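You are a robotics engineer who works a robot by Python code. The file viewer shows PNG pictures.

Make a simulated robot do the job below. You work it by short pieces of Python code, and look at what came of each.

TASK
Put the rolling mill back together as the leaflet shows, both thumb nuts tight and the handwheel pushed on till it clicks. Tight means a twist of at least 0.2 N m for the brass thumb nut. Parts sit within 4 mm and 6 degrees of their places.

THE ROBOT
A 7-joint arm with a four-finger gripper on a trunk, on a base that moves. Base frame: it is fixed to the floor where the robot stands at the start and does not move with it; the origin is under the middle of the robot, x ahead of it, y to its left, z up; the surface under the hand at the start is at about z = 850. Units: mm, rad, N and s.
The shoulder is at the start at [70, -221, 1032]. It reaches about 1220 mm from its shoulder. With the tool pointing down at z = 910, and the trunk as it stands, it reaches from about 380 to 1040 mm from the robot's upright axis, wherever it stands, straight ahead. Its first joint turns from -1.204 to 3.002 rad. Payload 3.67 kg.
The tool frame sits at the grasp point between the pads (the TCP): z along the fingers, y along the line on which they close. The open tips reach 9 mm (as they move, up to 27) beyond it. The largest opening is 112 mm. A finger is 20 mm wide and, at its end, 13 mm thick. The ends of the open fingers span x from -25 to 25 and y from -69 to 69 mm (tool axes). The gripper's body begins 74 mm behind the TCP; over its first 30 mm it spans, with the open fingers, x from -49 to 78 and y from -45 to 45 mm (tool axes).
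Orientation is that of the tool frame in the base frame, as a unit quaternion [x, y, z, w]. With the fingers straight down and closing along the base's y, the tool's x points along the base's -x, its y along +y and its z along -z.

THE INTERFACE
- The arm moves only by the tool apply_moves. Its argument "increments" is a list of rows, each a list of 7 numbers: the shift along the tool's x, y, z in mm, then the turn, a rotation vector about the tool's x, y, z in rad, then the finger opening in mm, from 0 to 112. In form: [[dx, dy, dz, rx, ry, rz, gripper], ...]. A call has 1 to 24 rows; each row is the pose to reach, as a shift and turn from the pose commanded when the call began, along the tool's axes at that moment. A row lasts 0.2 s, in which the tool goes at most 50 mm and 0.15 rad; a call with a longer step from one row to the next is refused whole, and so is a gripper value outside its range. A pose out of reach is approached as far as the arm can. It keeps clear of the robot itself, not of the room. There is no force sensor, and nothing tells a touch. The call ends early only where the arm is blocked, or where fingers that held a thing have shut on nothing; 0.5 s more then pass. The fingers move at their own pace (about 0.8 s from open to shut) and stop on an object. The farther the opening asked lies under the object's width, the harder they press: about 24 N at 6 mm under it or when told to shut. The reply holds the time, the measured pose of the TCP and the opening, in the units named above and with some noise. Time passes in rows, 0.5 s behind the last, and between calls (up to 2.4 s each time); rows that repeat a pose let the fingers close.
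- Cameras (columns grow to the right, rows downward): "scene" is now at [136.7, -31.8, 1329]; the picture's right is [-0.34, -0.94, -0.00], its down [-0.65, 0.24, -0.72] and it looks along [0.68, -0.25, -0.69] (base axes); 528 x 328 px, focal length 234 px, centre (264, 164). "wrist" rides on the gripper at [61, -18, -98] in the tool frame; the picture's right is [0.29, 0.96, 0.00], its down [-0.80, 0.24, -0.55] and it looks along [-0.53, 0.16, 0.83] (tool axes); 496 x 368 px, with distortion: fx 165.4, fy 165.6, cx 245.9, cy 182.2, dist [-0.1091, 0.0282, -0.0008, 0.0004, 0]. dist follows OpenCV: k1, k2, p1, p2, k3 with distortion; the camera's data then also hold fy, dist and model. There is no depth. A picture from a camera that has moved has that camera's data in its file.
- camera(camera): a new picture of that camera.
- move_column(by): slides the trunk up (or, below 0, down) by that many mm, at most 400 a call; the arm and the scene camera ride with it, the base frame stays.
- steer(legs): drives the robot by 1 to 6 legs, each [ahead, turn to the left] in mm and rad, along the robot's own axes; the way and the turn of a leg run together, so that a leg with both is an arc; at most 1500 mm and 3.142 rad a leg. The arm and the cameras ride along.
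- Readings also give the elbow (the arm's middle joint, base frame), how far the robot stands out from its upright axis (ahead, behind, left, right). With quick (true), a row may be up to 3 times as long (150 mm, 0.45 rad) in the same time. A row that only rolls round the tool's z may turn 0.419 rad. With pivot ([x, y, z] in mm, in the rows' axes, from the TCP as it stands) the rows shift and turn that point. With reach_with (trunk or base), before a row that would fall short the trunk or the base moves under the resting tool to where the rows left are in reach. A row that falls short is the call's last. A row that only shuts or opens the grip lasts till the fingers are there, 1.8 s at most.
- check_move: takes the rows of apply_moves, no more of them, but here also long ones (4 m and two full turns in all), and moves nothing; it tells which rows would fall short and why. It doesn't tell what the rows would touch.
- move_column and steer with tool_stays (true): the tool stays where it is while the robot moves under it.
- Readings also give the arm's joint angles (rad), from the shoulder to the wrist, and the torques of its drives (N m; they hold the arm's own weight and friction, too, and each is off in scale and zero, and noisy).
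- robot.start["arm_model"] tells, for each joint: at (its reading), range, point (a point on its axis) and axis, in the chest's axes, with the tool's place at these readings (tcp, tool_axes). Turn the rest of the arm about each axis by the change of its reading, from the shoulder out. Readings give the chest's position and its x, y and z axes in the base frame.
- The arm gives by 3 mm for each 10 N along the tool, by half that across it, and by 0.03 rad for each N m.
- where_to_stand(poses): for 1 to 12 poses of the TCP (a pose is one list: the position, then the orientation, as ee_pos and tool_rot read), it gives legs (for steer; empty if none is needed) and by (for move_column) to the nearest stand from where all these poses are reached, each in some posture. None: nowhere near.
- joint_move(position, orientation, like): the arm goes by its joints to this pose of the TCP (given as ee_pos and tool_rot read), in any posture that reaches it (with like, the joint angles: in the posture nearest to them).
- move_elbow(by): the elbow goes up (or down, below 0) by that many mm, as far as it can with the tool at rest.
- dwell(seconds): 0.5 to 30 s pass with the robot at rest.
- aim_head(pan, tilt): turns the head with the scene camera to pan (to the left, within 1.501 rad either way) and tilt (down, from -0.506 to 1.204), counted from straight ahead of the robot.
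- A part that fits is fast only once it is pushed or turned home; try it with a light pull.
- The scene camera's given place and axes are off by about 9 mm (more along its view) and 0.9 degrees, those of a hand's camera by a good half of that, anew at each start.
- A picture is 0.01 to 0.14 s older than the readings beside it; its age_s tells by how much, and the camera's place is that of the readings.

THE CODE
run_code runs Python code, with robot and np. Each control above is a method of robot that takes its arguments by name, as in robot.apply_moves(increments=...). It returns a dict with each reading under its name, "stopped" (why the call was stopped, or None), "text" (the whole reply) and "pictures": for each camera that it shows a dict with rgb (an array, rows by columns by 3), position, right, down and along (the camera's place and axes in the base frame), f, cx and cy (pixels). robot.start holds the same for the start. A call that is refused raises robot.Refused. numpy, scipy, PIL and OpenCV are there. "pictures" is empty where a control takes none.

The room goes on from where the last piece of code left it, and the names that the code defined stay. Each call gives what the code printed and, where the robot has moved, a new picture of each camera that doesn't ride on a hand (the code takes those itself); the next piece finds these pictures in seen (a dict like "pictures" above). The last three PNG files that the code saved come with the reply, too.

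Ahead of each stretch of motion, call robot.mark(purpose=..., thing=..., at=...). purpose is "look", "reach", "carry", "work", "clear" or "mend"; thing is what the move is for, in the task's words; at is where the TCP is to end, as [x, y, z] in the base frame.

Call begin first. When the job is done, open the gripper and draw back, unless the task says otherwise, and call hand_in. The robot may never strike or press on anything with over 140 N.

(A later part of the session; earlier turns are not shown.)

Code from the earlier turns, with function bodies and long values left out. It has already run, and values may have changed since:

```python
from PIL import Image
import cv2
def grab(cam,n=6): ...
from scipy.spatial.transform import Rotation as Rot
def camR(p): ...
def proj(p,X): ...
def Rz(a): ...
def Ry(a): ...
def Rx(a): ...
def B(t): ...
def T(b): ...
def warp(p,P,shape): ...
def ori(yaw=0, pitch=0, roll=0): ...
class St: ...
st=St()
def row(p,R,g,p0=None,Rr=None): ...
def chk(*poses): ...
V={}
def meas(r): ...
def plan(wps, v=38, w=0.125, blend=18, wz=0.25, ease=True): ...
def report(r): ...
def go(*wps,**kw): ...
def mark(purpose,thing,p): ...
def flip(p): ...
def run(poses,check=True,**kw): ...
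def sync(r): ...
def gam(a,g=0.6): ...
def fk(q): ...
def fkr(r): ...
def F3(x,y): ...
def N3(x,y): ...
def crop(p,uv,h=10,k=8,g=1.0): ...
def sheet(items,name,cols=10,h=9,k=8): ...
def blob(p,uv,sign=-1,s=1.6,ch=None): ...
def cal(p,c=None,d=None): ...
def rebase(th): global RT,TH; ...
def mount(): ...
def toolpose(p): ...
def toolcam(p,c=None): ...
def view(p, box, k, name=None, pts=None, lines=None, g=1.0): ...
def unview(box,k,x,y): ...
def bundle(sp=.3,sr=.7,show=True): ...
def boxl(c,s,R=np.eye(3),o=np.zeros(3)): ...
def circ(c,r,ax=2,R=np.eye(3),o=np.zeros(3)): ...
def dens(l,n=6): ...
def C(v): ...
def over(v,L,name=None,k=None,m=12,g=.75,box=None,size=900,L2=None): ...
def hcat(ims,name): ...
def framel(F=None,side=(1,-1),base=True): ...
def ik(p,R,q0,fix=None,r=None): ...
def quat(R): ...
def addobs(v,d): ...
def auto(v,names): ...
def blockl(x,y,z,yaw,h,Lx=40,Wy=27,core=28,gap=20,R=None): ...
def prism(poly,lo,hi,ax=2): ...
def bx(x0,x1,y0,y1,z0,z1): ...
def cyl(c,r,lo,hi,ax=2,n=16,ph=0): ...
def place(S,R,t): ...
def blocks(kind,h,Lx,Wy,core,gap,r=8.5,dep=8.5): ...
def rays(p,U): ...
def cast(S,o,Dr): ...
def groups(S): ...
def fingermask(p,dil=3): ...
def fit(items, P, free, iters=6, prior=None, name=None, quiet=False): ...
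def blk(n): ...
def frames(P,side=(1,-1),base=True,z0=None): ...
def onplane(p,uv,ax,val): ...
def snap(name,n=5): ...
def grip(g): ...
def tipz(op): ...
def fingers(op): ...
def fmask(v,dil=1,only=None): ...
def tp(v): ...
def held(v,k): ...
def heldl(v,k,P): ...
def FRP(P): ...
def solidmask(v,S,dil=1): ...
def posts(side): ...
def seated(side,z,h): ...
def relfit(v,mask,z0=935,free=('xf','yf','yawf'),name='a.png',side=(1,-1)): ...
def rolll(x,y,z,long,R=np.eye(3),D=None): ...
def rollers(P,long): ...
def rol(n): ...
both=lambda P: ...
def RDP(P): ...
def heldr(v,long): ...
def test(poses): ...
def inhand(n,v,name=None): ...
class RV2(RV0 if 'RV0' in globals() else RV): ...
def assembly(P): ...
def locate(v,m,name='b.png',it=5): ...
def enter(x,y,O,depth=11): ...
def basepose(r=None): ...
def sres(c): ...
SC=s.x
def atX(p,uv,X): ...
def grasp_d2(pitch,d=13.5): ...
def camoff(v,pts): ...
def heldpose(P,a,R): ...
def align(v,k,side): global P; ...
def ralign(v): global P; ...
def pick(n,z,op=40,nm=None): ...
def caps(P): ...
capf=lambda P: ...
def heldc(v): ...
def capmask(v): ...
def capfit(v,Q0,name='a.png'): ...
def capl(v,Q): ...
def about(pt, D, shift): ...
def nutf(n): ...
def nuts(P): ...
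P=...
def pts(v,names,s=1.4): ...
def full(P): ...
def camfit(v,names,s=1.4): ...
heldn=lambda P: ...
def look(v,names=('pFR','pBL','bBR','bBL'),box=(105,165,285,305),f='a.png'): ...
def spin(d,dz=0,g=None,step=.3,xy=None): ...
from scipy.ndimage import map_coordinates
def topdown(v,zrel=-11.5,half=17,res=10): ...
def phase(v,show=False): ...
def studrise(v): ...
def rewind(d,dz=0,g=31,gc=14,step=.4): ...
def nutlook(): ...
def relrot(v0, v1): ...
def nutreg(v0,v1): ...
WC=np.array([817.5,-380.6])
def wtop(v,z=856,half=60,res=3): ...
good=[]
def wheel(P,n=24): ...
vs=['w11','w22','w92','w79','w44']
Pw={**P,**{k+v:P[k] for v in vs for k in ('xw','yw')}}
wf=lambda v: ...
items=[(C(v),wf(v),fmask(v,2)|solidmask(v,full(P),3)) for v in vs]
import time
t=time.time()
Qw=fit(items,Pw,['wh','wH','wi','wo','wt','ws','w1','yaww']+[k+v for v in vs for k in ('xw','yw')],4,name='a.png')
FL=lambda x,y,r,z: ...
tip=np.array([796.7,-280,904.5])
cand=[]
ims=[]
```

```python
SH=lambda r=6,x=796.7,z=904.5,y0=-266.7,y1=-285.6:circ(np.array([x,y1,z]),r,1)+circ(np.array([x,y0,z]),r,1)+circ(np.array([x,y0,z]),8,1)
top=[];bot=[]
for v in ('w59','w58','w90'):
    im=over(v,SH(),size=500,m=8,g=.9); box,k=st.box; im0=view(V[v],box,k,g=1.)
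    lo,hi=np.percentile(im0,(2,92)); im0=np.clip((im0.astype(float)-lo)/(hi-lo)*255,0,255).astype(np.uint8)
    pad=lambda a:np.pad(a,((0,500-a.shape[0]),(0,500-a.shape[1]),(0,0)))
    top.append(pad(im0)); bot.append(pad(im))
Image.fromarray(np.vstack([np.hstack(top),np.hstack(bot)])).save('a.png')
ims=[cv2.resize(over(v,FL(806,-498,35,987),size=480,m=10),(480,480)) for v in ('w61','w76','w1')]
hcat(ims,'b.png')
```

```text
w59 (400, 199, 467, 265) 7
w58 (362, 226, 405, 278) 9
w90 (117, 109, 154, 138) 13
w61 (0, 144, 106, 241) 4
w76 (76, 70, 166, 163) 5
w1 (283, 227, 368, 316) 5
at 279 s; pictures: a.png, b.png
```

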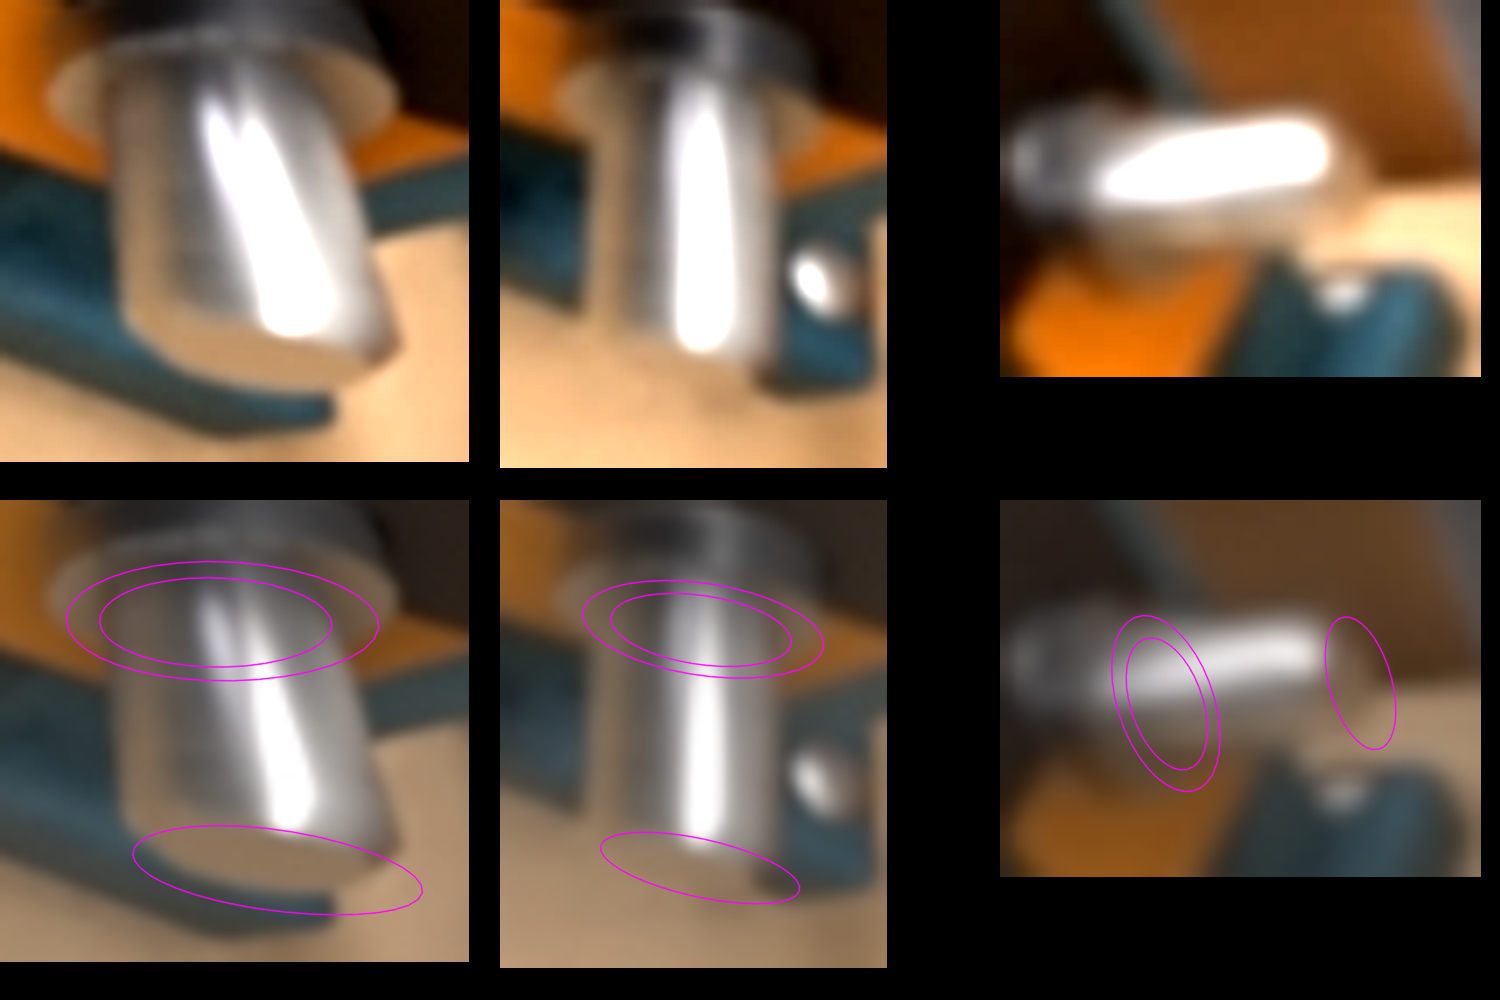

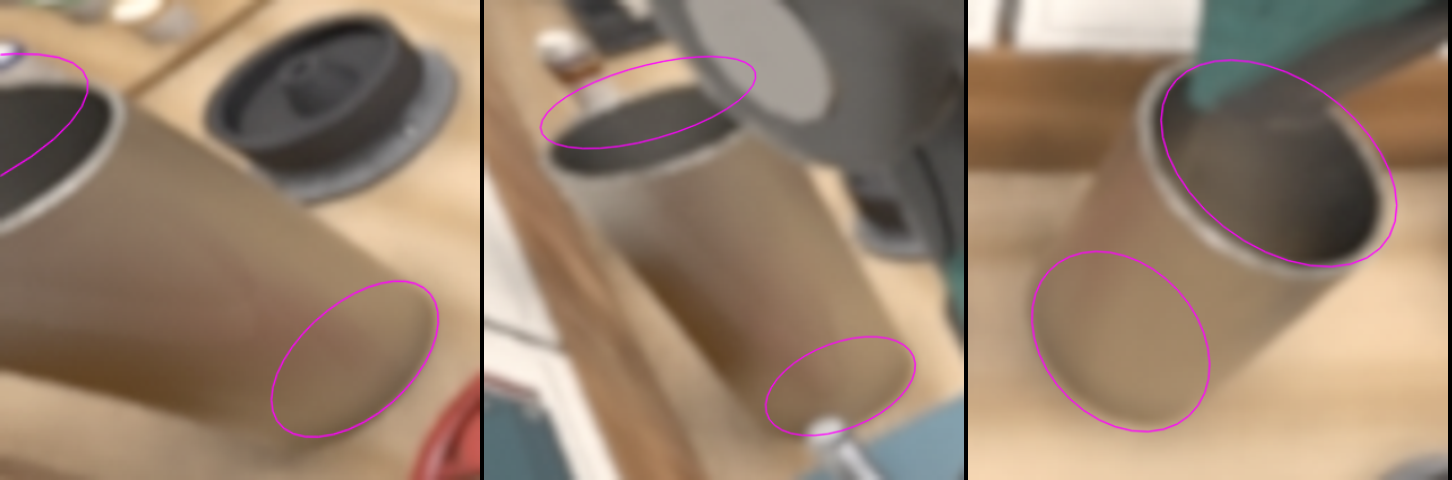

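```python
def boxpts(x0,x1,y0,y1,z0,z1,d=8):
    g=np.stack(np.meshgrid(*[np.linspace(a,b,int((b-a)/d)+2) for a,b in((x0,x1),(y0,y1),(z0,z1))]),-1).reshape(-1,3)
    return g[(np.isclose(g,[x0,y0,z0])|np.isclose(g,[x1,y1,z1])).any(1)]
tt=np.linspace(0,2*np.pi,32,endpoint=False)
ring=lambda r,z:np.c_[r*np.cos(tt),r*np.sin(tt),np.full(32,z)]
BODY=np.vstack([boxpts(-49,78,-45,45,-104,-74),boxpts(-55,88,-55,55,-140,-104)]+[ring(55,z) for z in range(-220,-139,10)]+[ring(70*np.cos(a),-221+70*np.sin(a)) for a in np.linspace(-1.5,1.5,13)])
def handpts(g):
    F=[]
    for n,d,v in fingers(g): F.append(np.vstack([v,(v[:,None]+v[None]).reshape(-1,3)/2]))
    return np.vstack(F)
def dbox(Q,lo,hi): return np.linalg.norm(np.maximum(np.maximum(np.array(lo)-Q,Q-np.array(hi)),0),axis=1).min()
def dcyl(Q,x,y,r,z): return np.hypot(np.maximum(np.hypot(Q[:,0]-x,Q[:,1]-y)-r,0),np.maximum(Q[:,2]-z,0)).min()
def clear(Q):
    return dict(flask=dcyl(Q,807,-499,37,978),frame=min(dbox(Q,(748,-262,0),(846,-127,863)),dbox(Q,(759,-261,0),(834,-128,1008)),dcyl(Q,796.6,-194.4,15,1020)),
      shaft=dbox(Q,(790,-286,898),(803,-260,911)),board=min(dbox(Q,(868,-2000,0),(1000,100,930)),((900+(Q[:,2]-986)*.5-Q[:,0])/1.118)[Q[:,2]>925].min() if (Q[:,2]>925).any() else 999),sprue=dcyl(Q,706,-606,57,895),table=Q[:,2].min()-850.3)
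def fmt(d): return ' '.join('%s %.0f'%kv for kv in d.items())
WP=np.vstack([ring(46.2,0),ring(46.2,10),ring(13,0),ring(13,27.5)])
def graspat(al,psi=-.30,hc=3.5,f=0):
    R=ori(psi,al); fw=Rz(psi)@np.array([1.,0,0])
    corner=np.array([P['xw'],P['yw'],850.3+hc])+f*fw
    return corner-R@np.array([25,0,26.5]),R
W0=np.array([P['xw'],P['yw'],850.3])
def mount(al,be,Y,psi=-.30):
    pg,Rg=graspat(al,psi); D=Ry(-be)@Rx(np.pi/2)@Rz(-np.pi/2-psi)
    return np.array([796.7,Y,904.2])+D@(pg-W0),D@Rg,D
for al in (30,35,40,45):
    a=np.radians(al); pg,Rg=graspat(a); print('al',al,'grasp',pg.round(0),fmt(clear(BODY@Rg.T+pg)))
    for be in (30,45,60,75):
        p,R,D=mount(a,np.radians(be),-292); print('   be',be,'rot %.2f'%Rot.from_matrix(D).magnitude(),'z',R[:,2].round(2),(D@[0,0,1]).round(2),fmt(clear(BODY@R.T+p)))
```

```text
al 30 grasp [ 827. -385.  889.] flask 34 frame 43 shaft 45 board 45 sprue 151 table 64
   be 30 rot 1.70 z [ 0.25  0.87 -0.43] [-0. -1.  0.] flask 0 frame 95 shaft 104 board 22 sprue 35 table 19
   be 45 rot 1.63 z [ 0.35  0.87 -0.35] [-0. -1.  0.] flask 0 frame 95 shaft 104 board 28 sprue 16 table 12
   be 60 rot 1.58 z [ 0.43  0.87 -0.25] [-0. -1.  0.] flask 0 frame 98 shaft 104 board 37 sprue 0 table 4
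   be 75 rot 1.57 z [ 0.48  0.87 -0.13] [-0. -1.  0.] flask 0 frame 105 shaft 105 board 48 sprue 0 table -0
al 35 grasp [ 824. -384.  890.] flask 36 frame 43 shaft 44 board 55 sprue 151 table 55
   be 30 rot 1.70 z [ 0.29  0.82 -0.5 ] [-0. -1.  0.] flask 0 frame 86 shaft 103 board 30 sprue 52 table 29
   be 45 rot 1.63 z [ 0.41  0.82 -0.41] [-0. -1.  0.] flask 0 frame 86 shaft 103 board 38 sprue 32 table 20
   be 60 rot 1.58 z [ 0.5   0.82 -0.29] [-0. -1.  0.] flask 0 frame 91 shaft 103 board 48 sprue 11 table 11
   be 75 rot 1.57 z [ 0.55  0.82 -0.15] [-0. -1.  0.] flask 0 frame 99 shaft 104 board 57 sprue 0 table 3
al 40 grasp [ 821. -383.  890.] flask 40 frame 43 shaft 44 board 64 sprue 150 table 46
   be 30 rot 1.70 z [ 0.32  0.77 -0.56] [-0. -1.  0.] flask 0 frame 77 shaft 102 board 36 sprue 70 table 38
   be 45 rot 1.63 z [ 0.45  0.77 -0.45] [-0. -1.  0.] flask 0 frame 78 shaft 102 board 47 sprue 50 table 28
   be 60 rot 1.58 z [ 0.56  0.77 -0.32] [-0. -1.  0.] flask 0 frame 83 shaft 102 board 58 sprue 26 table 18
   be 75 rot 1.57 z [ 0.62  0.77 -0.17] [-0. -1.  0.] flask 10 frame 93 shaft 103 board 68 sprue 3 table 7
al 45 grasp [ 818. -382.  890.] flask 45 frame 43 shaft 43 board 71 sprue 150 table 37
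   be 30 rot 1.70 z [ 0.35  0.71 -0.61] [-0. -1.  0.] flask 0 frame 68 shaft 101 board 44 sprue 87 table 48
   be 45 rot 1.63 z [ 0.5   0.71 -0.5 ] [-0. -1.  0.] flask 1 frame 69 shaft 100 board 56 sprue 66 table 35
   be 60 rot 1.58 z [ 0.61  0.71 -0.35] [-0. -1.  0.] flask 10 frame 76 shaft 101 board 69 sprue 42 table 24
   be 75 rot 1.57 z [ 0.68  0.71 -0.18] [-0. -1.  0.] flask 23 frame 88 shaft 101 board 79 sprue 22 table 10
at 279 s; pictures: none, as the robot has not moved
```

```python
for al in (50,55,60):
    a=np.radians(al); pg,Rg=graspat(a); print('al',al,'grasp',pg.round(0),fmt(clear(BODY@Rg.T+pg)))
    for be in (20,30,40,50,60):
        p,R,D=mount(a,np.radians(be),-292); p2,R2,_=mount(a,np.radians(be),-264); print('   be',be,'rot %.2f'%Rot.from_matrix(D).magnitude(),'z',R[:,2].round(2),fmt(clear(BODY@R.T+p)),'| home frame %.0f'%clear(BODY@R.T+p2)['frame'])
s,_=grab('scene',6); sc=cal(s,SC)
U=proj(sc,B(BODY@st.R.T+st.p)); x0,y0=200,10; k=7
im=cv2.resize(np.clip(s['rgb'],0,255).astype(np.uint8)[y0:y0+140,x0:x0+110],None,fx=k,fy=k,interpolation=cv2.INTER_CUBIC); im=np.ascontiguousarray(gam(im,.7)); im2=im.copy()
for u in U: cv2.circle(im2,(int((u[0]-x0+.5)*k),int((u[1]-y0+.5)*k)),1,(255,0,255),-1)
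hcat([im,im2],'a.png')
```

```text
al 50 grasp [ 815. -381.  890.] flask 51 frame 43 shaft 44 board 78 sprue 150 table 27
   be 20 rot 1.77 z [ 0.26  0.64 -0.72] flask 5 frame 59 shaft 100 board 43 sprue 106 table 66 | home frame 31
   be 30 rot 1.70 z [ 0.38  0.64 -0.66] flask 8 frame 59 shaft 100 board 52 sprue 98 table 57 | home frame 31
   be 40 rot 1.65 z [ 0.49  0.64 -0.59] flask 12 frame 59 shaft 99 board 61 sprue 91 table 48 | home frame 31
   be 50 rot 1.61 z [ 0.59  0.64 -0.49] flask 17 frame 61 shaft 99 board 71 sprue 76 table 38 | home frame 36
   be 60 rot 1.58 z [ 0.66  0.64 -0.38] flask 23 frame 69 shaft 100 board 79 sprue 61 table 30 | home frame 47
al 55 grasp [ 812. -380.  889.] flask 57 frame 43 shaft 44 board 85 sprue 150 table 18
   be 20 rot 1.77 z [ 0.28  0.57 -0.77] flask 18 frame 49 shaft 99 board 51 sprue 119 table 76 | home frame 21
   be 30 rot 1.70 z [ 0.41  0.57 -0.71] flask 21 frame 49 shaft 98 board 61 sprue 110 table 66 | home frame 21
   be 40 rot 1.65 z [ 0.53  0.57 -0.63] flask 25 frame 50 shaft 98 board 71 sprue 102 table 56 | home frame 23
   be 50 rot 1.61 z [ 0.63  0.57 -0.53] flask 30 frame 53 shaft 98 board 81 sprue 95 table 45 | home frame 29
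   be 60 rot 1.58 z [ 0.71  0.57 -0.41] flask 35 frame 61 shaft 98 board 90 sprue 80 table 35 | home frame 43
al 60 grasp [ 809. -379.  889.] flask 64 frame 43 shaft 45 board 92 sprue 150 table 8
   be 20 rot 1.77 z [ 0.3   0.5  -0.81] flask 31 frame 39 shaft 98 board 59 sprue 133 table 86 | home frame 11
   be 30 rot 1.70 z [ 0.43  0.5  -0.75] flask 34 frame 39 shaft 97 board 70 sprue 124 table 75 | home frame 12
   be 40 rot 1.65 z [ 0.56  0.5  -0.66] flask 37 frame 40 shaft 97 board 80 sprue 115 table 63 | home frame 15
   be 50 rot 1.61 z [ 0.66  0.5  -0.56] flask 41 frame 44 shaft 97 board 90 sprue 108 table 52 | home frame 23
   be 60 rot 1.58 z [ 0.75  0.5  -0.43] flask 47 frame 54 shaft 97 board 100 sprue 99 table 40 | home frame 39
at 279 s; pictures: a.png
```

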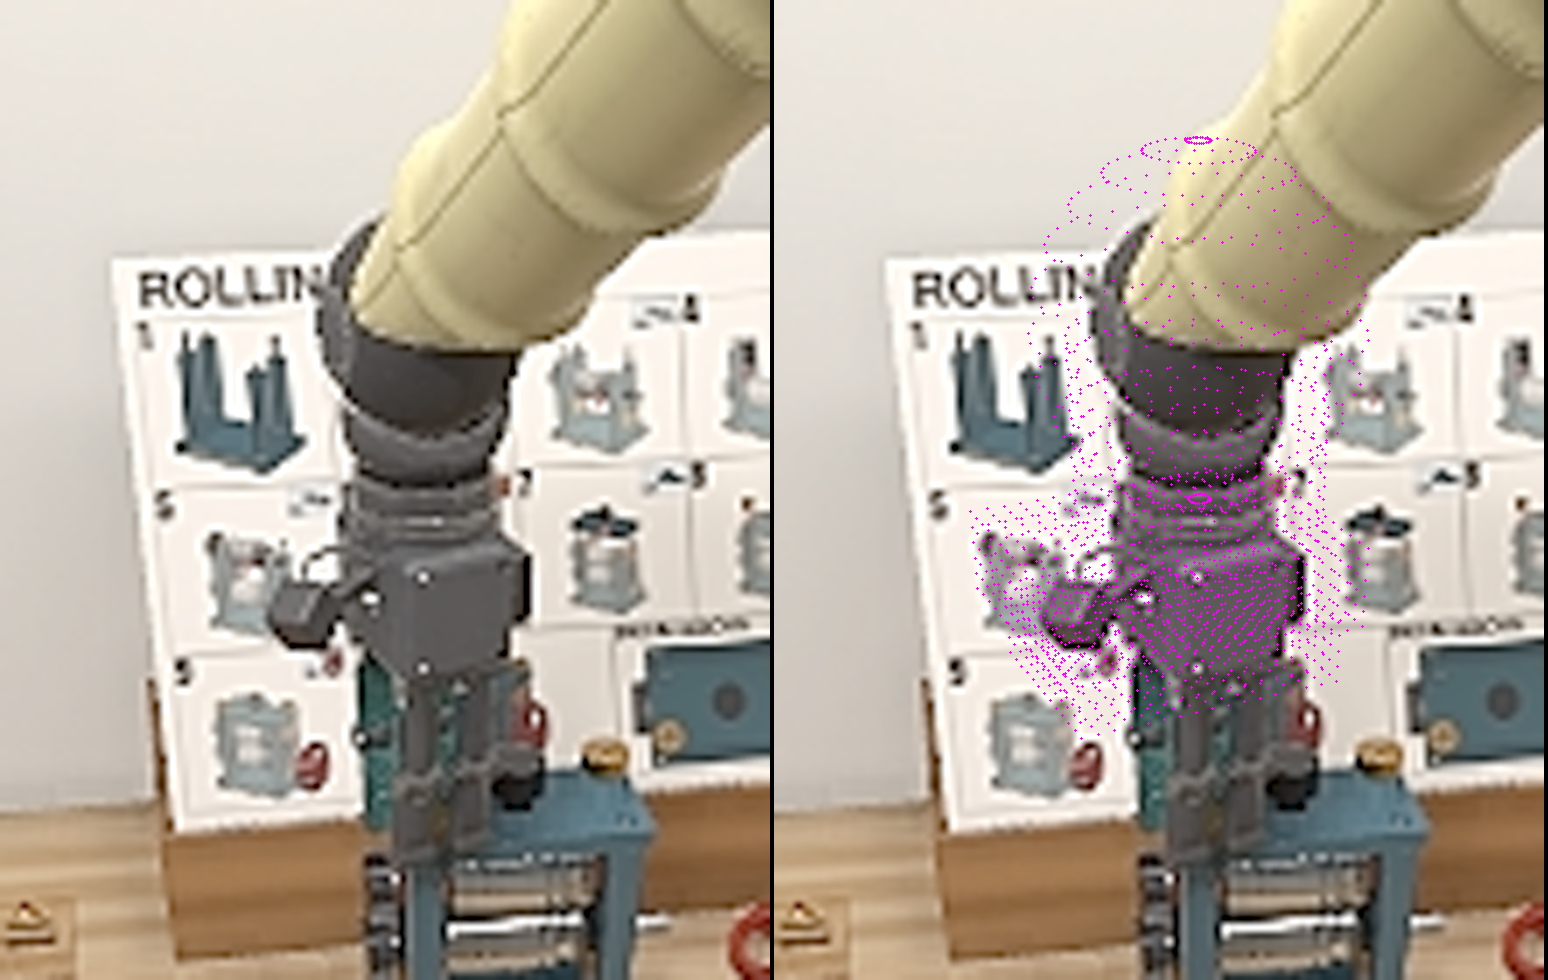

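```python
AL,BE=np.radians(47),np.radians(58)
pg,Rg=graspat(AL); pre=pg-38*Rg[:,2]
p0=st.p.copy(); g0=st.g; st.g=33
reach=[(p0,st.R,33)]+plan([((p0[0],p0[1],1062),ori(-1.25),33),((765,-300,1068),ori(-.75,.35),36),((765,-362,1000),ori(-.42,.68),36),(pre-25*Rg[:,2]+[0,0,12],Rg,36),(pre,Rg,36)],w=.135,blend=12); st.g=g0
for p,R,g in reach: print(p.round(0),'body',fmt(clear(BODY@R.T+p)),'| fing frame %.0f'%clear(handpts(g)@R.T+p)['frame'])
test(reach)
pm,Rm,Dm=mount(AL,BE,-295)
def carry(n=14,Y=-295,pg=pg,Rg=Rg,W0=W0,Dm=Dm):
    rv=Rot.from_matrix(Dm).as_rotvec(); out=[]; wt=np.r_[0.0,.55,np.ones(n-4),.8,.4]; s=np.cumsum(wt)/wt.sum(); u=np.arange(1,n+1)/n
    for si,ui in zip(s,u):
        D=Rot.from_rotvec(rv*si).as_matrix(); e=1-(1-si)**1.35
        c=W0+(np.array([796.7,Y,904.2])-W0)*[e,e,0]; c[0]-=14*np.sin(np.pi*si); c[2]=850.3+53.9*(1-(1-ui)**3)+14*np.sin(np.pi*ui)
        out.append((c+D@(pg-W0),D@Rg,0,c,D))
    return out
for p,R,g,c,D in carry():
    w=clear(WP@D.T+c); print(c.round(0),'body',fmt(clear(BODY@R.T+p)),'| wheel',fmt({k:w[k] for k in('shaft','table','board','frame')}))
print(robot.check_move(increments=[row(*a[:3]) for a in [reach[5],reach[10],reach[-1],(pg,Rg,36)]+carry()+[(mount(AL,BE,-258)[0],Rm,0)]])['text'])
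```

```text
[ 772. -142. 1018.] body flask 292 frame 72 shaft 194 board 111 sprue 401 table 242 | fing frame 0
[ 772. -142. 1036.] body flask 298 frame 90 shaft 211 board 119 sprue 410 table 260 | fing frame 4
[ 772. -151. 1062.] body flask 302 frame 117 shaft 234 board 130 sprue 417 table 284 | fing frame 22
[ 770. -185. 1064.] body flask 279 frame 118 shaft 233 board 135 sprue 395 table 279 | fing frame 21
[ 769. -219. 1065.] body flask 257 frame 116 shaft 233 board 140 sprue 374 table 273 | fing frame 18
[ 767. -252. 1066.] body flask 238 frame 110 shaft 230 board 146 sprue 355 table 268 | fing frame 23
[ 766. -286. 1067.] body flask 222 frame 107 shaft 222 board 152 sprue 338 table 263 | fing frame 29
[ 765. -310. 1057.] body flask 204 frame 97 shaft 204 board 155 sprue 318 table 244 | fing frame 25
[ 765. -327. 1038.] body flask 182 frame 79 shaft 180 board 156 sprue 291 table 215 | fing frame 32
[ 765. -344. 1019.] body flask 160 frame 63 shaft 159 board 156 sprue 260 table 187 | fing frame 36
[ 765. -361. 1000.] body flask 138 frame 58 shaft 142 board 156 sprue 226 table 158 | fing frame 50
[ 770. -366.  965.] body flask 110 frame 52 shaft 114 board 146 sprue 194 table 114 | fing frame 55
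[ 781. -370.  931.] body flask 82 frame 45 shaft 85 board 127 sprue 170 table 75 | fing frame 56
[ 790. -373.  916.] body flask 69 frame 43 shaft 70 board 111 sprue 162 table 59 | fing frame 57
14 every row is in reach
[ 819. -382.  864.] body flask 49 frame 43 shaft 49 board 82 sprue 153 table 47 | wheel shaft 57 table 14 board 3 frame 74
[ 815. -377.  876.] body flask 50 frame 45 shaft 58 board 91 sprue 157 table 60 | wheel shaft 47 table 23 board 6 frame 70
[ 809. -367.  887.] body flask 48 frame 48 shaft 71 board 100 sprue 161 table 70 | wheel shaft 37 table 27 board 12 frame 61
[ 804. -358.  896.] body flask 47 frame 51 shaft 84 board 108 sprue 163 table 79 | wheel shaft 28 table 30 board 18 frame 53
[ 799. -349.  902.] body flask 44 frame 52 shaft 96 board 113 sprue 161 table 86 | wheel shaft 25 table 31 board 23 frame 47
[ 795. -340.  908.] body flask 40 frame 54 shaft 107 board 116 sprue 153 table 90 | wheel shaft 28 table 31 board 27 frame 41
[ 792. -332.  911.] body flask 38 frame 56 shaft 114 board 116 sprue 142 table 93 | wheel shaft 32 table 30 board 29 frame 37
[ 790. -324.  914.] body flask 39 frame 58 shaft 118 board 114 sprue 129 table 94 | wheel shaft 32 table 28 board 31 frame 33
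[ 790. -317.  914.] body flask 41 frame 60 shaft 119 board 110 sprue 116 table 93 | wheel shaft 28 table 25 board 32 frame 31
[ 790. -310.  914.] body flask 38 frame 62 shaft 117 board 104 sprue 104 table 90 | wheel shaft 23 table 22 board 31 frame 30
[ 791. -304.  912.] body flask 35 frame 64 shaft 113 board 95 sprue 89 table 72 | wheel shaft 17 table 18 board 30 frame 30
[ 793. -299.  910.] body flask 28 frame 68 shaft 109 board 85 sprue 79 table 53 | wheel shaft 13 table 14 board 28 frame 31
[ 795. -296.  907.] body flask 18 frame 72 shaft 105 board 76 sprue 63 table 37 | wheel shaft 10 table 11 board 26 frame 32
[ 797. -295.  904.] body flask 12 frame 74 shaft 102 board 71 sprue 51 table 28 | wheel shaft 10 table 8 board 25 frame 33
every row is in reach
at 279 s; pictures: scene
```

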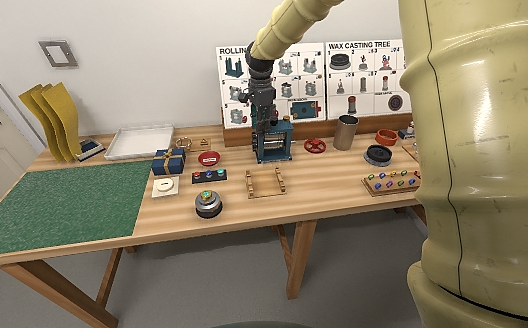

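```python
mark('reach','handwheel',pg)
run(reach)
snap('w119'); v='w119'
wf1=lambda P:place(wheel(P),Rz(P['yaww']),(P['xw'],P['yw'],P['zt']+P['dz']))
Q=fit([(C(v),wf1,fmask(v,2))],P,['xw','yw','dz','yaww'],5,name='b.png')
view(V[v],(0,0,496,368),3,'a.png');
```

```text
t 283.5 cmd [ 790.12 -373.3   916.07] err [-0.32  1.36  1.93] rot mrad [-1.  2. -6.] open 35.9 stopped None
   q [2.327, -0.141, -0.342, 1.932, -0.286, 0.379, 0.639] tau [45.28, -0.99, -7.6, -9.14, -0.02, 0.61, -0.49] chest z 1132.5
w119 tool [ 791.02 -372.61  917.57] minus cmd [0.9  0.69 1.5 ] rot mrad [ 1.1  1.1 -2.7] fk-cam [-2.83  0.6  -0.22]
rms 4.8 it 4 last 0.14 xw=818.39(0.11) yw=-381.06(0.05) dz=1.25(0.09) yaww=0.498(0.003)
at 283 s; pictures: scene, b.png, a.png
```

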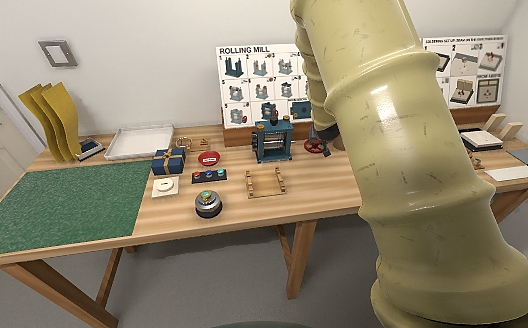

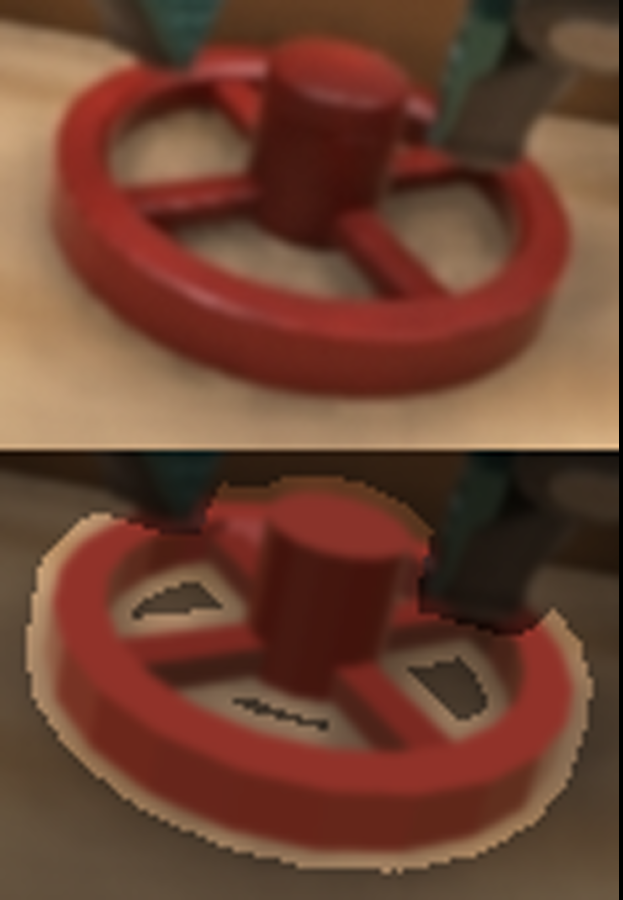

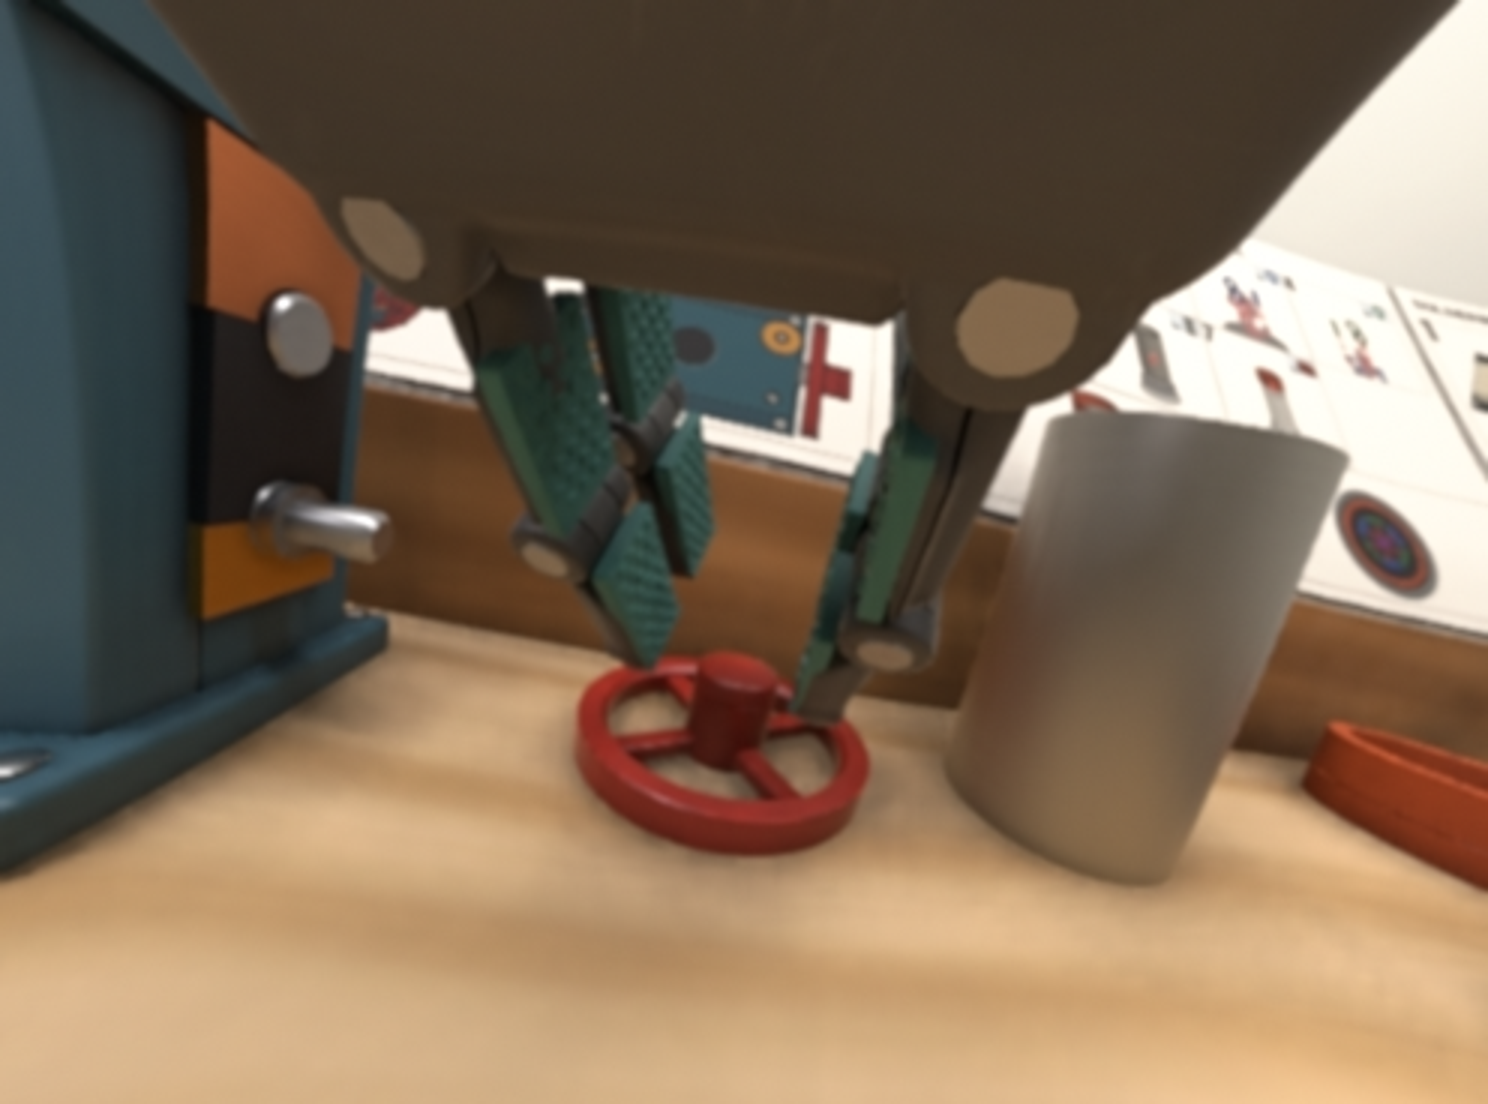

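```python
P['yaww']=.492
pg1=pg+[-.8,.3,0]
run(plan([(pg1,Rg,36)],v=20)+[(pg1,Rg,0)])
snap('w120'); v='w120'
Qg=fit([(C(v),wf1,fmask(v,2))],P,['xw','yw','dz','yaww'],5,name='b.png')
view(V[v],(0,0,496,368),3,'a.png')
hcat([over('w119',SH(y0=-265,y1=-285),size=700,m=8,g=.9),view(V['w119'],*st.box,g=.9)],'c.png')
```

```text
t 284.9 cmd [ 815.87 -381.21  890.16] err [-1.59 -0.98  1.44] rot mrad [ 1.  2. -3.] open 25.3 stopped None
   q [2.258, -0.12, -0.346, 1.854, -0.278, 0.368, 0.635] tau [46.89, -2.47, -7.96, -11.07, 0.16, 0.74, -0.49] chest z 1132.5
w120 tool [ 816.11 -381.95  890.5 ] minus cmd [ 0.23 -0.73  0.34] rot mrad [ 1.3  2.6 -4.4] fk-cam [-2.54  1.16 -0.5 ]
rms 4.9 it 2 last 0.15 xw=817.71(0.08) yw=-382.43(0.04) dz=0.27(0.06) yaww=0.493(0.003)
w119 (84, 155, 140, 195) 12
at 285 s; pictures: scene, b.png, a.png, c.png
```

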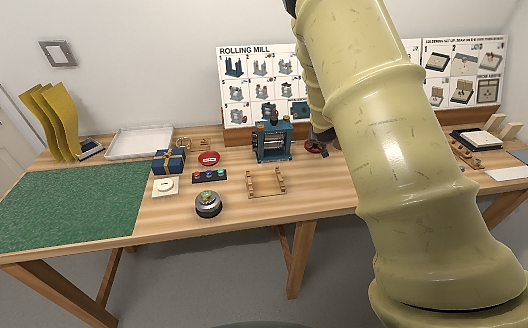

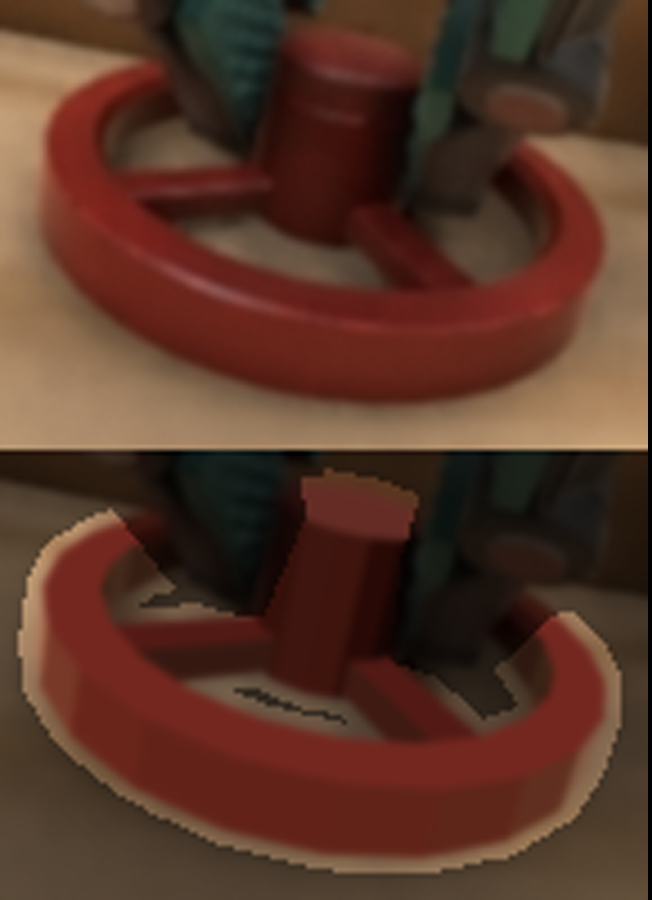

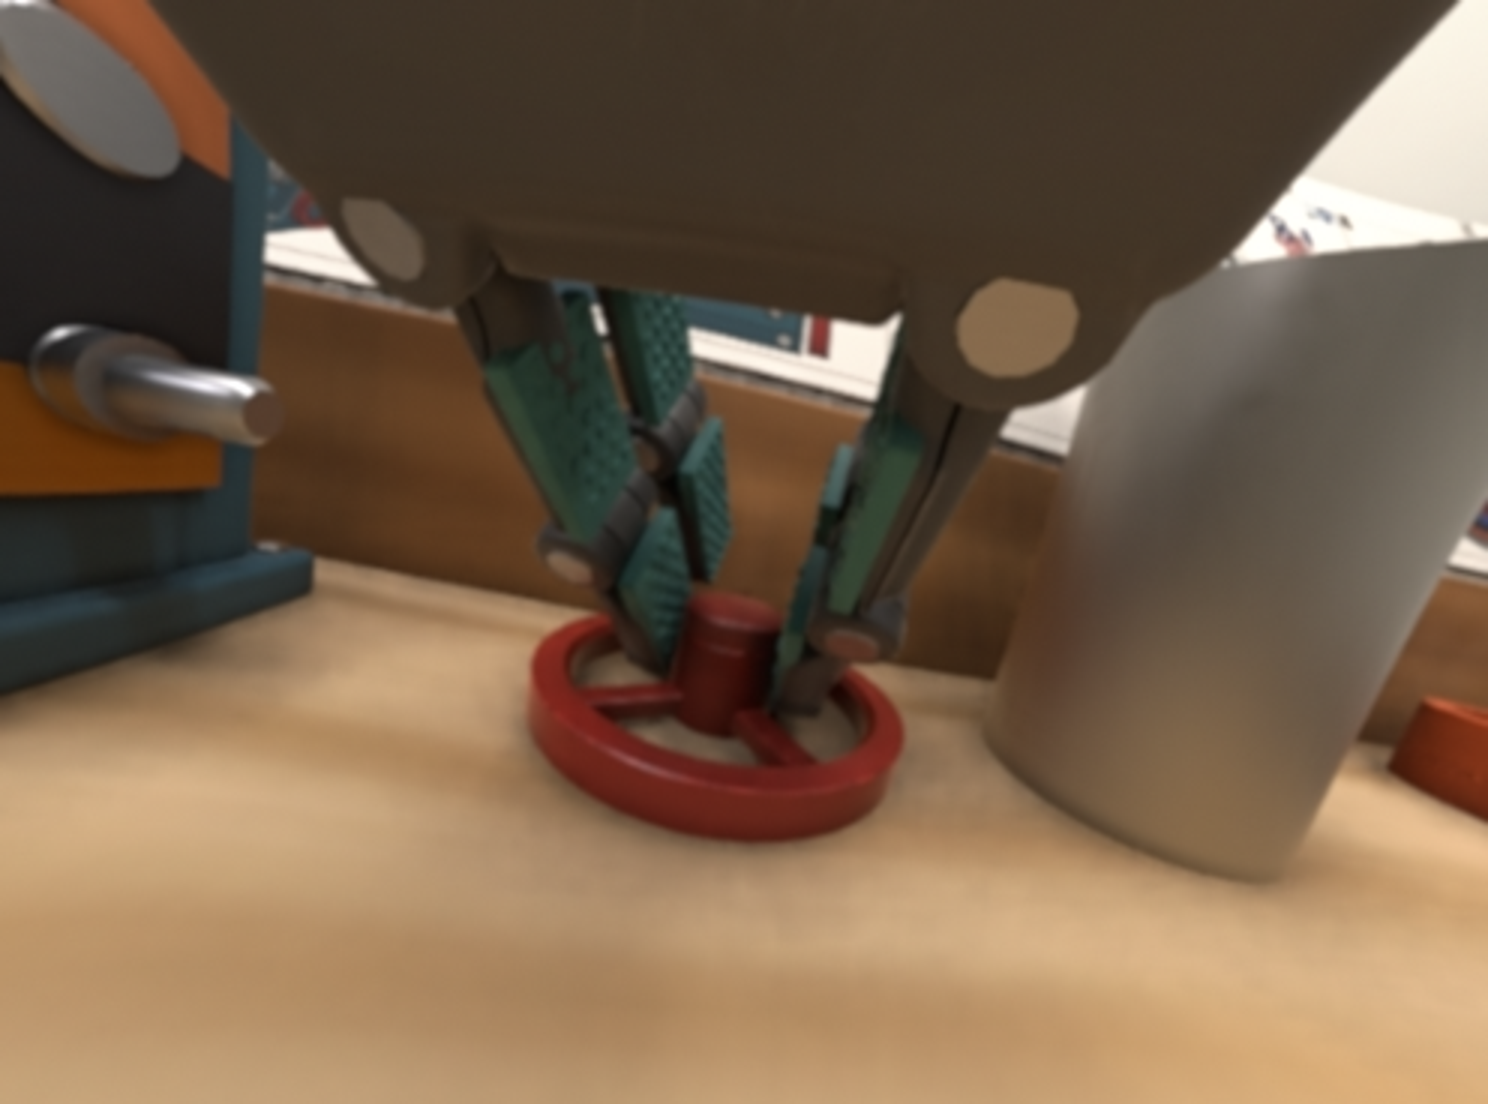

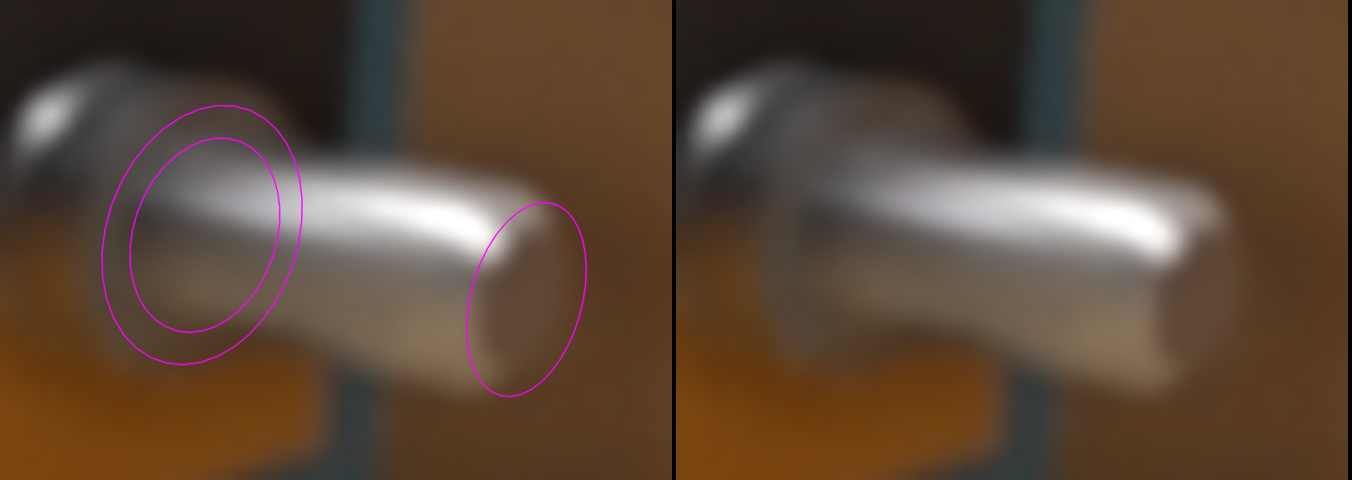

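```python
a,Ra=toolpose(V['w120']); wo=np.array([Qg['xw'],Qg['yw'],850.3+Qg['dz']])
HT=Ra.T@(wo-a); HR=Ra.T@Rz(Qg['yaww']); print(HT)
W0c=st.p+st.R@HT
cr=[c[:3] for c in carry(14,-294,st.p.copy(),st.R.copy(),W0c,Dm)]
mark('carry','handwheel',cr[-1][0]+[0,29,0])
run(cr)
snap('w121'); v='w121'
def heldw(v):
    a,R=toolpose(V[v]); R0_=R@HR; o=a+R@HT
    return lambda P:place(wheel(P),Rot.from_rotvec([P['rx'],P['ry'],P['rz']]).as_matrix()@R0_,o+[P['hx'],P['hy'],P['hz']])
Z=dict(hx=0,hy=0,hz=0,rx=0,ry=0,rz=0)
Qh=fit([(C(v),heldw(v),fmask(v,2))],{**P,**Z},list(Z),5,name='b.png')
view(V[v],(0,0,496,368),3,'a.png');
```

```text
[27.97 -0.   28.53]
t 289.0 cmd [ 795.18 -333.92  905.15] err [ 0.47  1.46 -0.15] rot mrad [ 1. -4. -4.] open 25.3 stopped None
   q [1.798, 1.164, 0.991, 1.73, -0.086, -0.257, 0.415] tau [38.57, -7.52, 19.99, -1.12, 0.29, -0.37, -0.36] chest z 1134.3
w121 tool [ 796.38 -332.91  904.86] minus cmd [ 1.2  1.  -0.3] rot mrad [ 1.3 -2.9 -3.4] fk-cam [-1.28  1.35 -0.1 ]
rms 7.7 it 4 last 0.39 hx=-0.19(0.13) hy=0.64(0.10) hz=0.04(0.05) rx=0.011(0.002) ry=-0.033(0.003) rz=0.023(0.002)
at 289 s; pictures: scene, b.png, a.png
```

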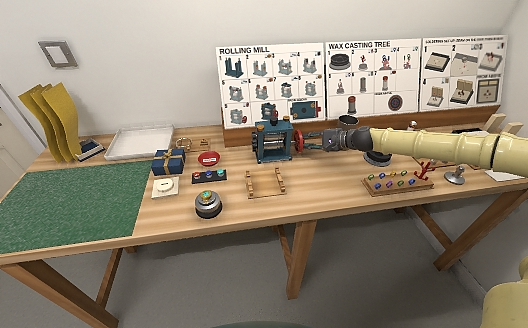

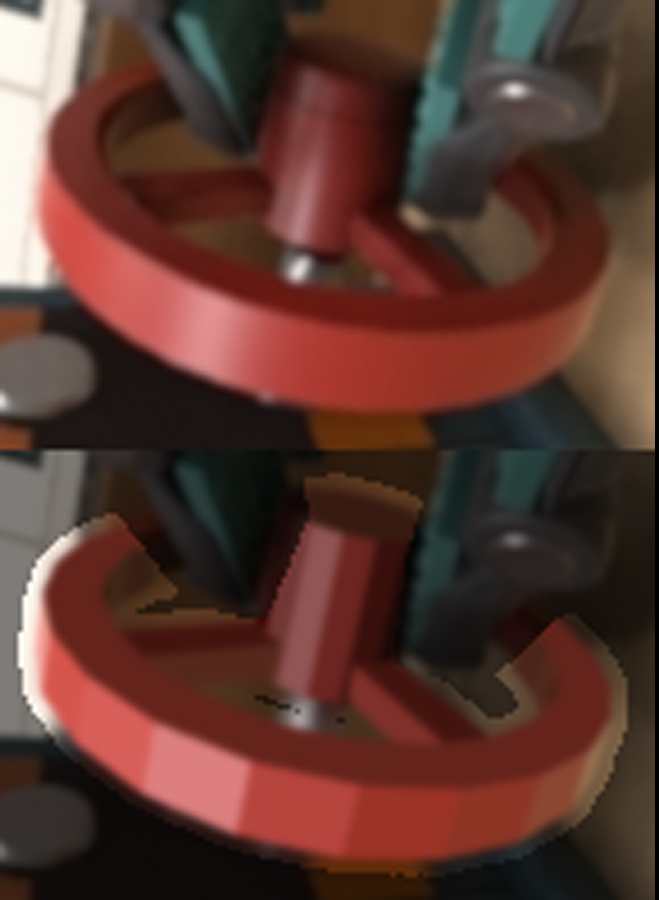

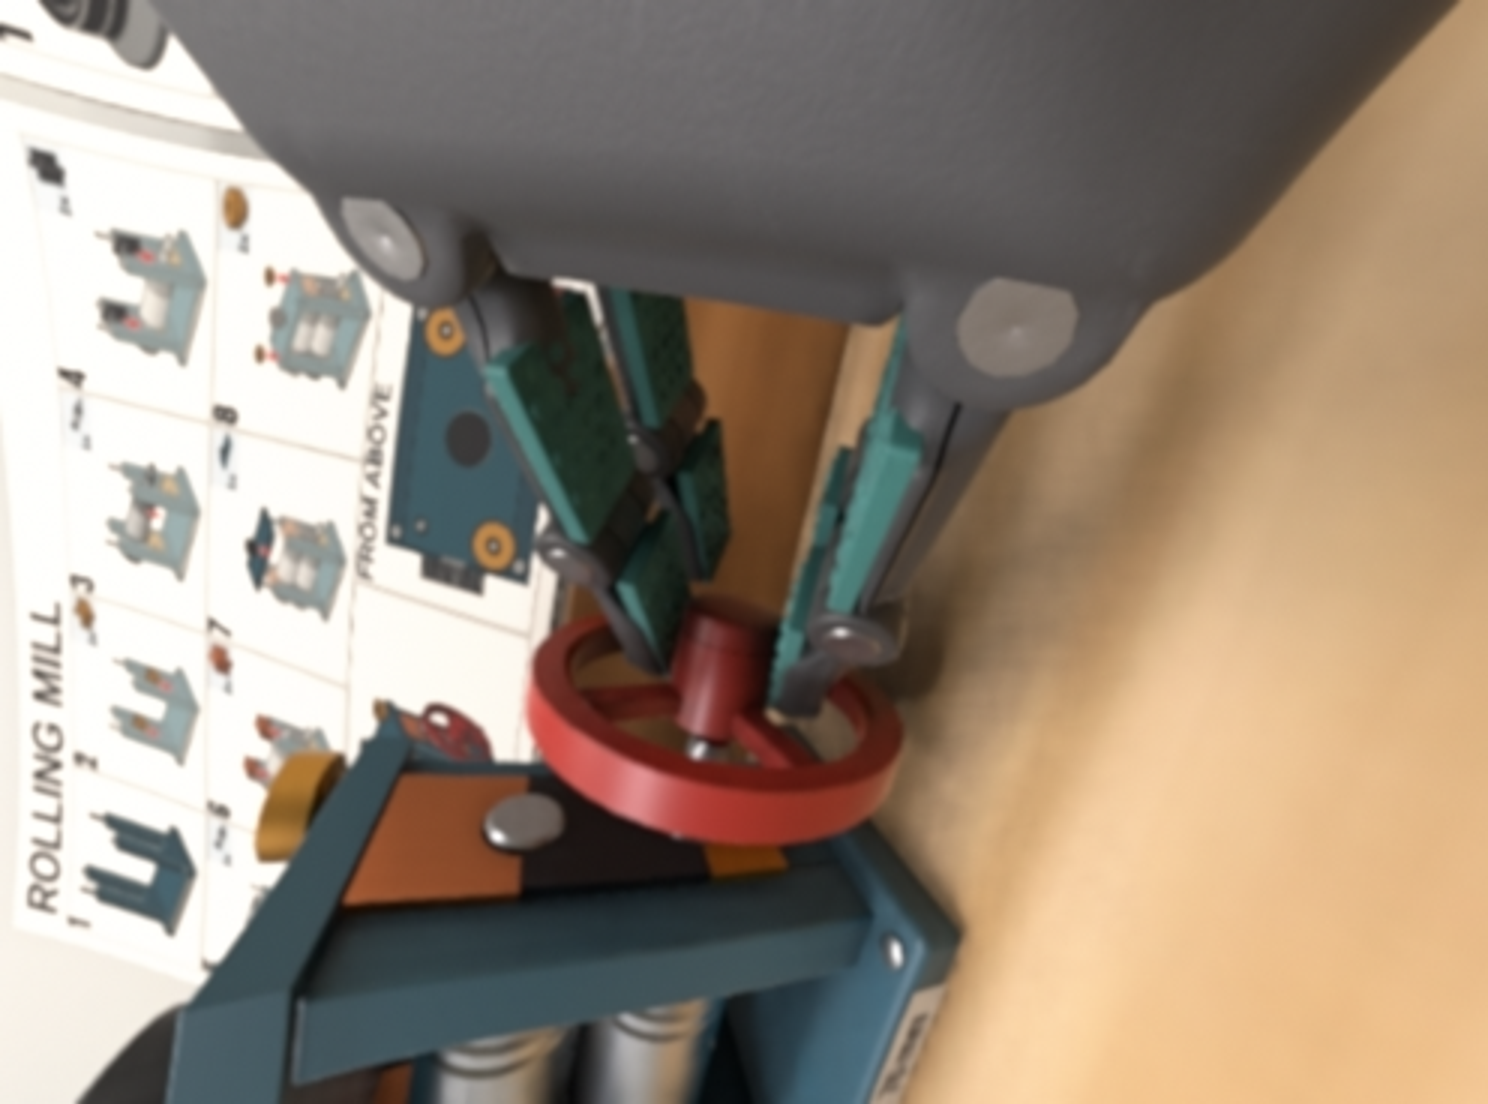

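```python
Q0=fit([(C('w120'),heldw('w120'),fmask('w120',2))],{**P,**Z},list(Z),5)
def side(P):
    S=frames(P); o=np.array([P['xf'],P['yf'],0.]); E=[]
    for k in 'gdo':
        z={'g':P['zs'],'d':P['zs']+P['hg'],'o':P['zs']+P['hg']+P['hd']}[k]
        E+=[bx(-P['Lx']/2,P['Lx']/2,-P['fb']-P['Wy']/2,-P['fb']-P['gap']/2,z,z+P['h'+k])]
    E+=[cyl((sx*41.8,-60.2),3,P['zb'],P['zb']+1.2,2,8) for sx in (1,-1)]
    E+=[bx(-P['cx'],P['cx'],-P['cy'],P['cy'],979.1,991.2)]
    Y=lambda r,y0,y1,z,dx=0:place([cyl((0,0),r,y0,y1,2,16)],Rx(np.pi/2),(dx,0,z))
    E+=Y(9,60,67.6,P['zA']+P['hd'])+Y(9,60,P['e0'],P['zA']+P['sz'],P['sx'])+Y(5.6,P['e0'],P['e1'],P['zA']+P['sz'],P['sx'])
    E+=Y(21,-38,38,P['zA'])+Y(21,-38,38,P['zA']+P['hd'])
    S=place(S+place(E,np.eye(3),o),np.eye(3),(0,0,P['dz']))
    return S
P.update(sx=0,sz=0,e0=70.5,e1=90.5,zA=904.0)
Qs={}
for v in ('w119','w120'):
    Qs[v]=fit([(C(v),side,fmask(v,4))],P,['xf','yf','dz','sx','sz','e0','e1'],4,name=v+'.png')
v='w121'; m=fmask(v,2)|solidmask(v,heldw(v)(Qh),2)
Qf=fit([(C(v),side,m)],P,['xf','yf','dz'],5,name='a.png')
```

```text
rms 4.8 it 3 last 0.13 hx=0.69(0.11) hy=-0.13(0.04) hz=0.16(0.06) rx=-0.005(0.001) ry=-0.019(0.002) rz=0.007(0.003)
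rms 9.3 it 3 last 2.25 xf=796.26(0.07) yf=-193.79(0.05) dz=0.32(0.04) sx=-2.16(0.50) sz=0.86(0.18) e0=74.65(0.45) e1=93.41(0.35)
rms 12.5 it 3 last 1.71 xf=795.17(0.15) yf=-194.95(0.13) dz=0.39(0.06) sx=-0.78(0.21) sz=-0.43(0.08) e0=73.84(0.25) e1=93.43(0.23)
rms 10.5 it 4 last 0.35 xf=795.74(0.05) yf=-194.93(0.06) dz=0.07(0.03)
at 289 s; pictures: w119.png, w120.png, a.png
```

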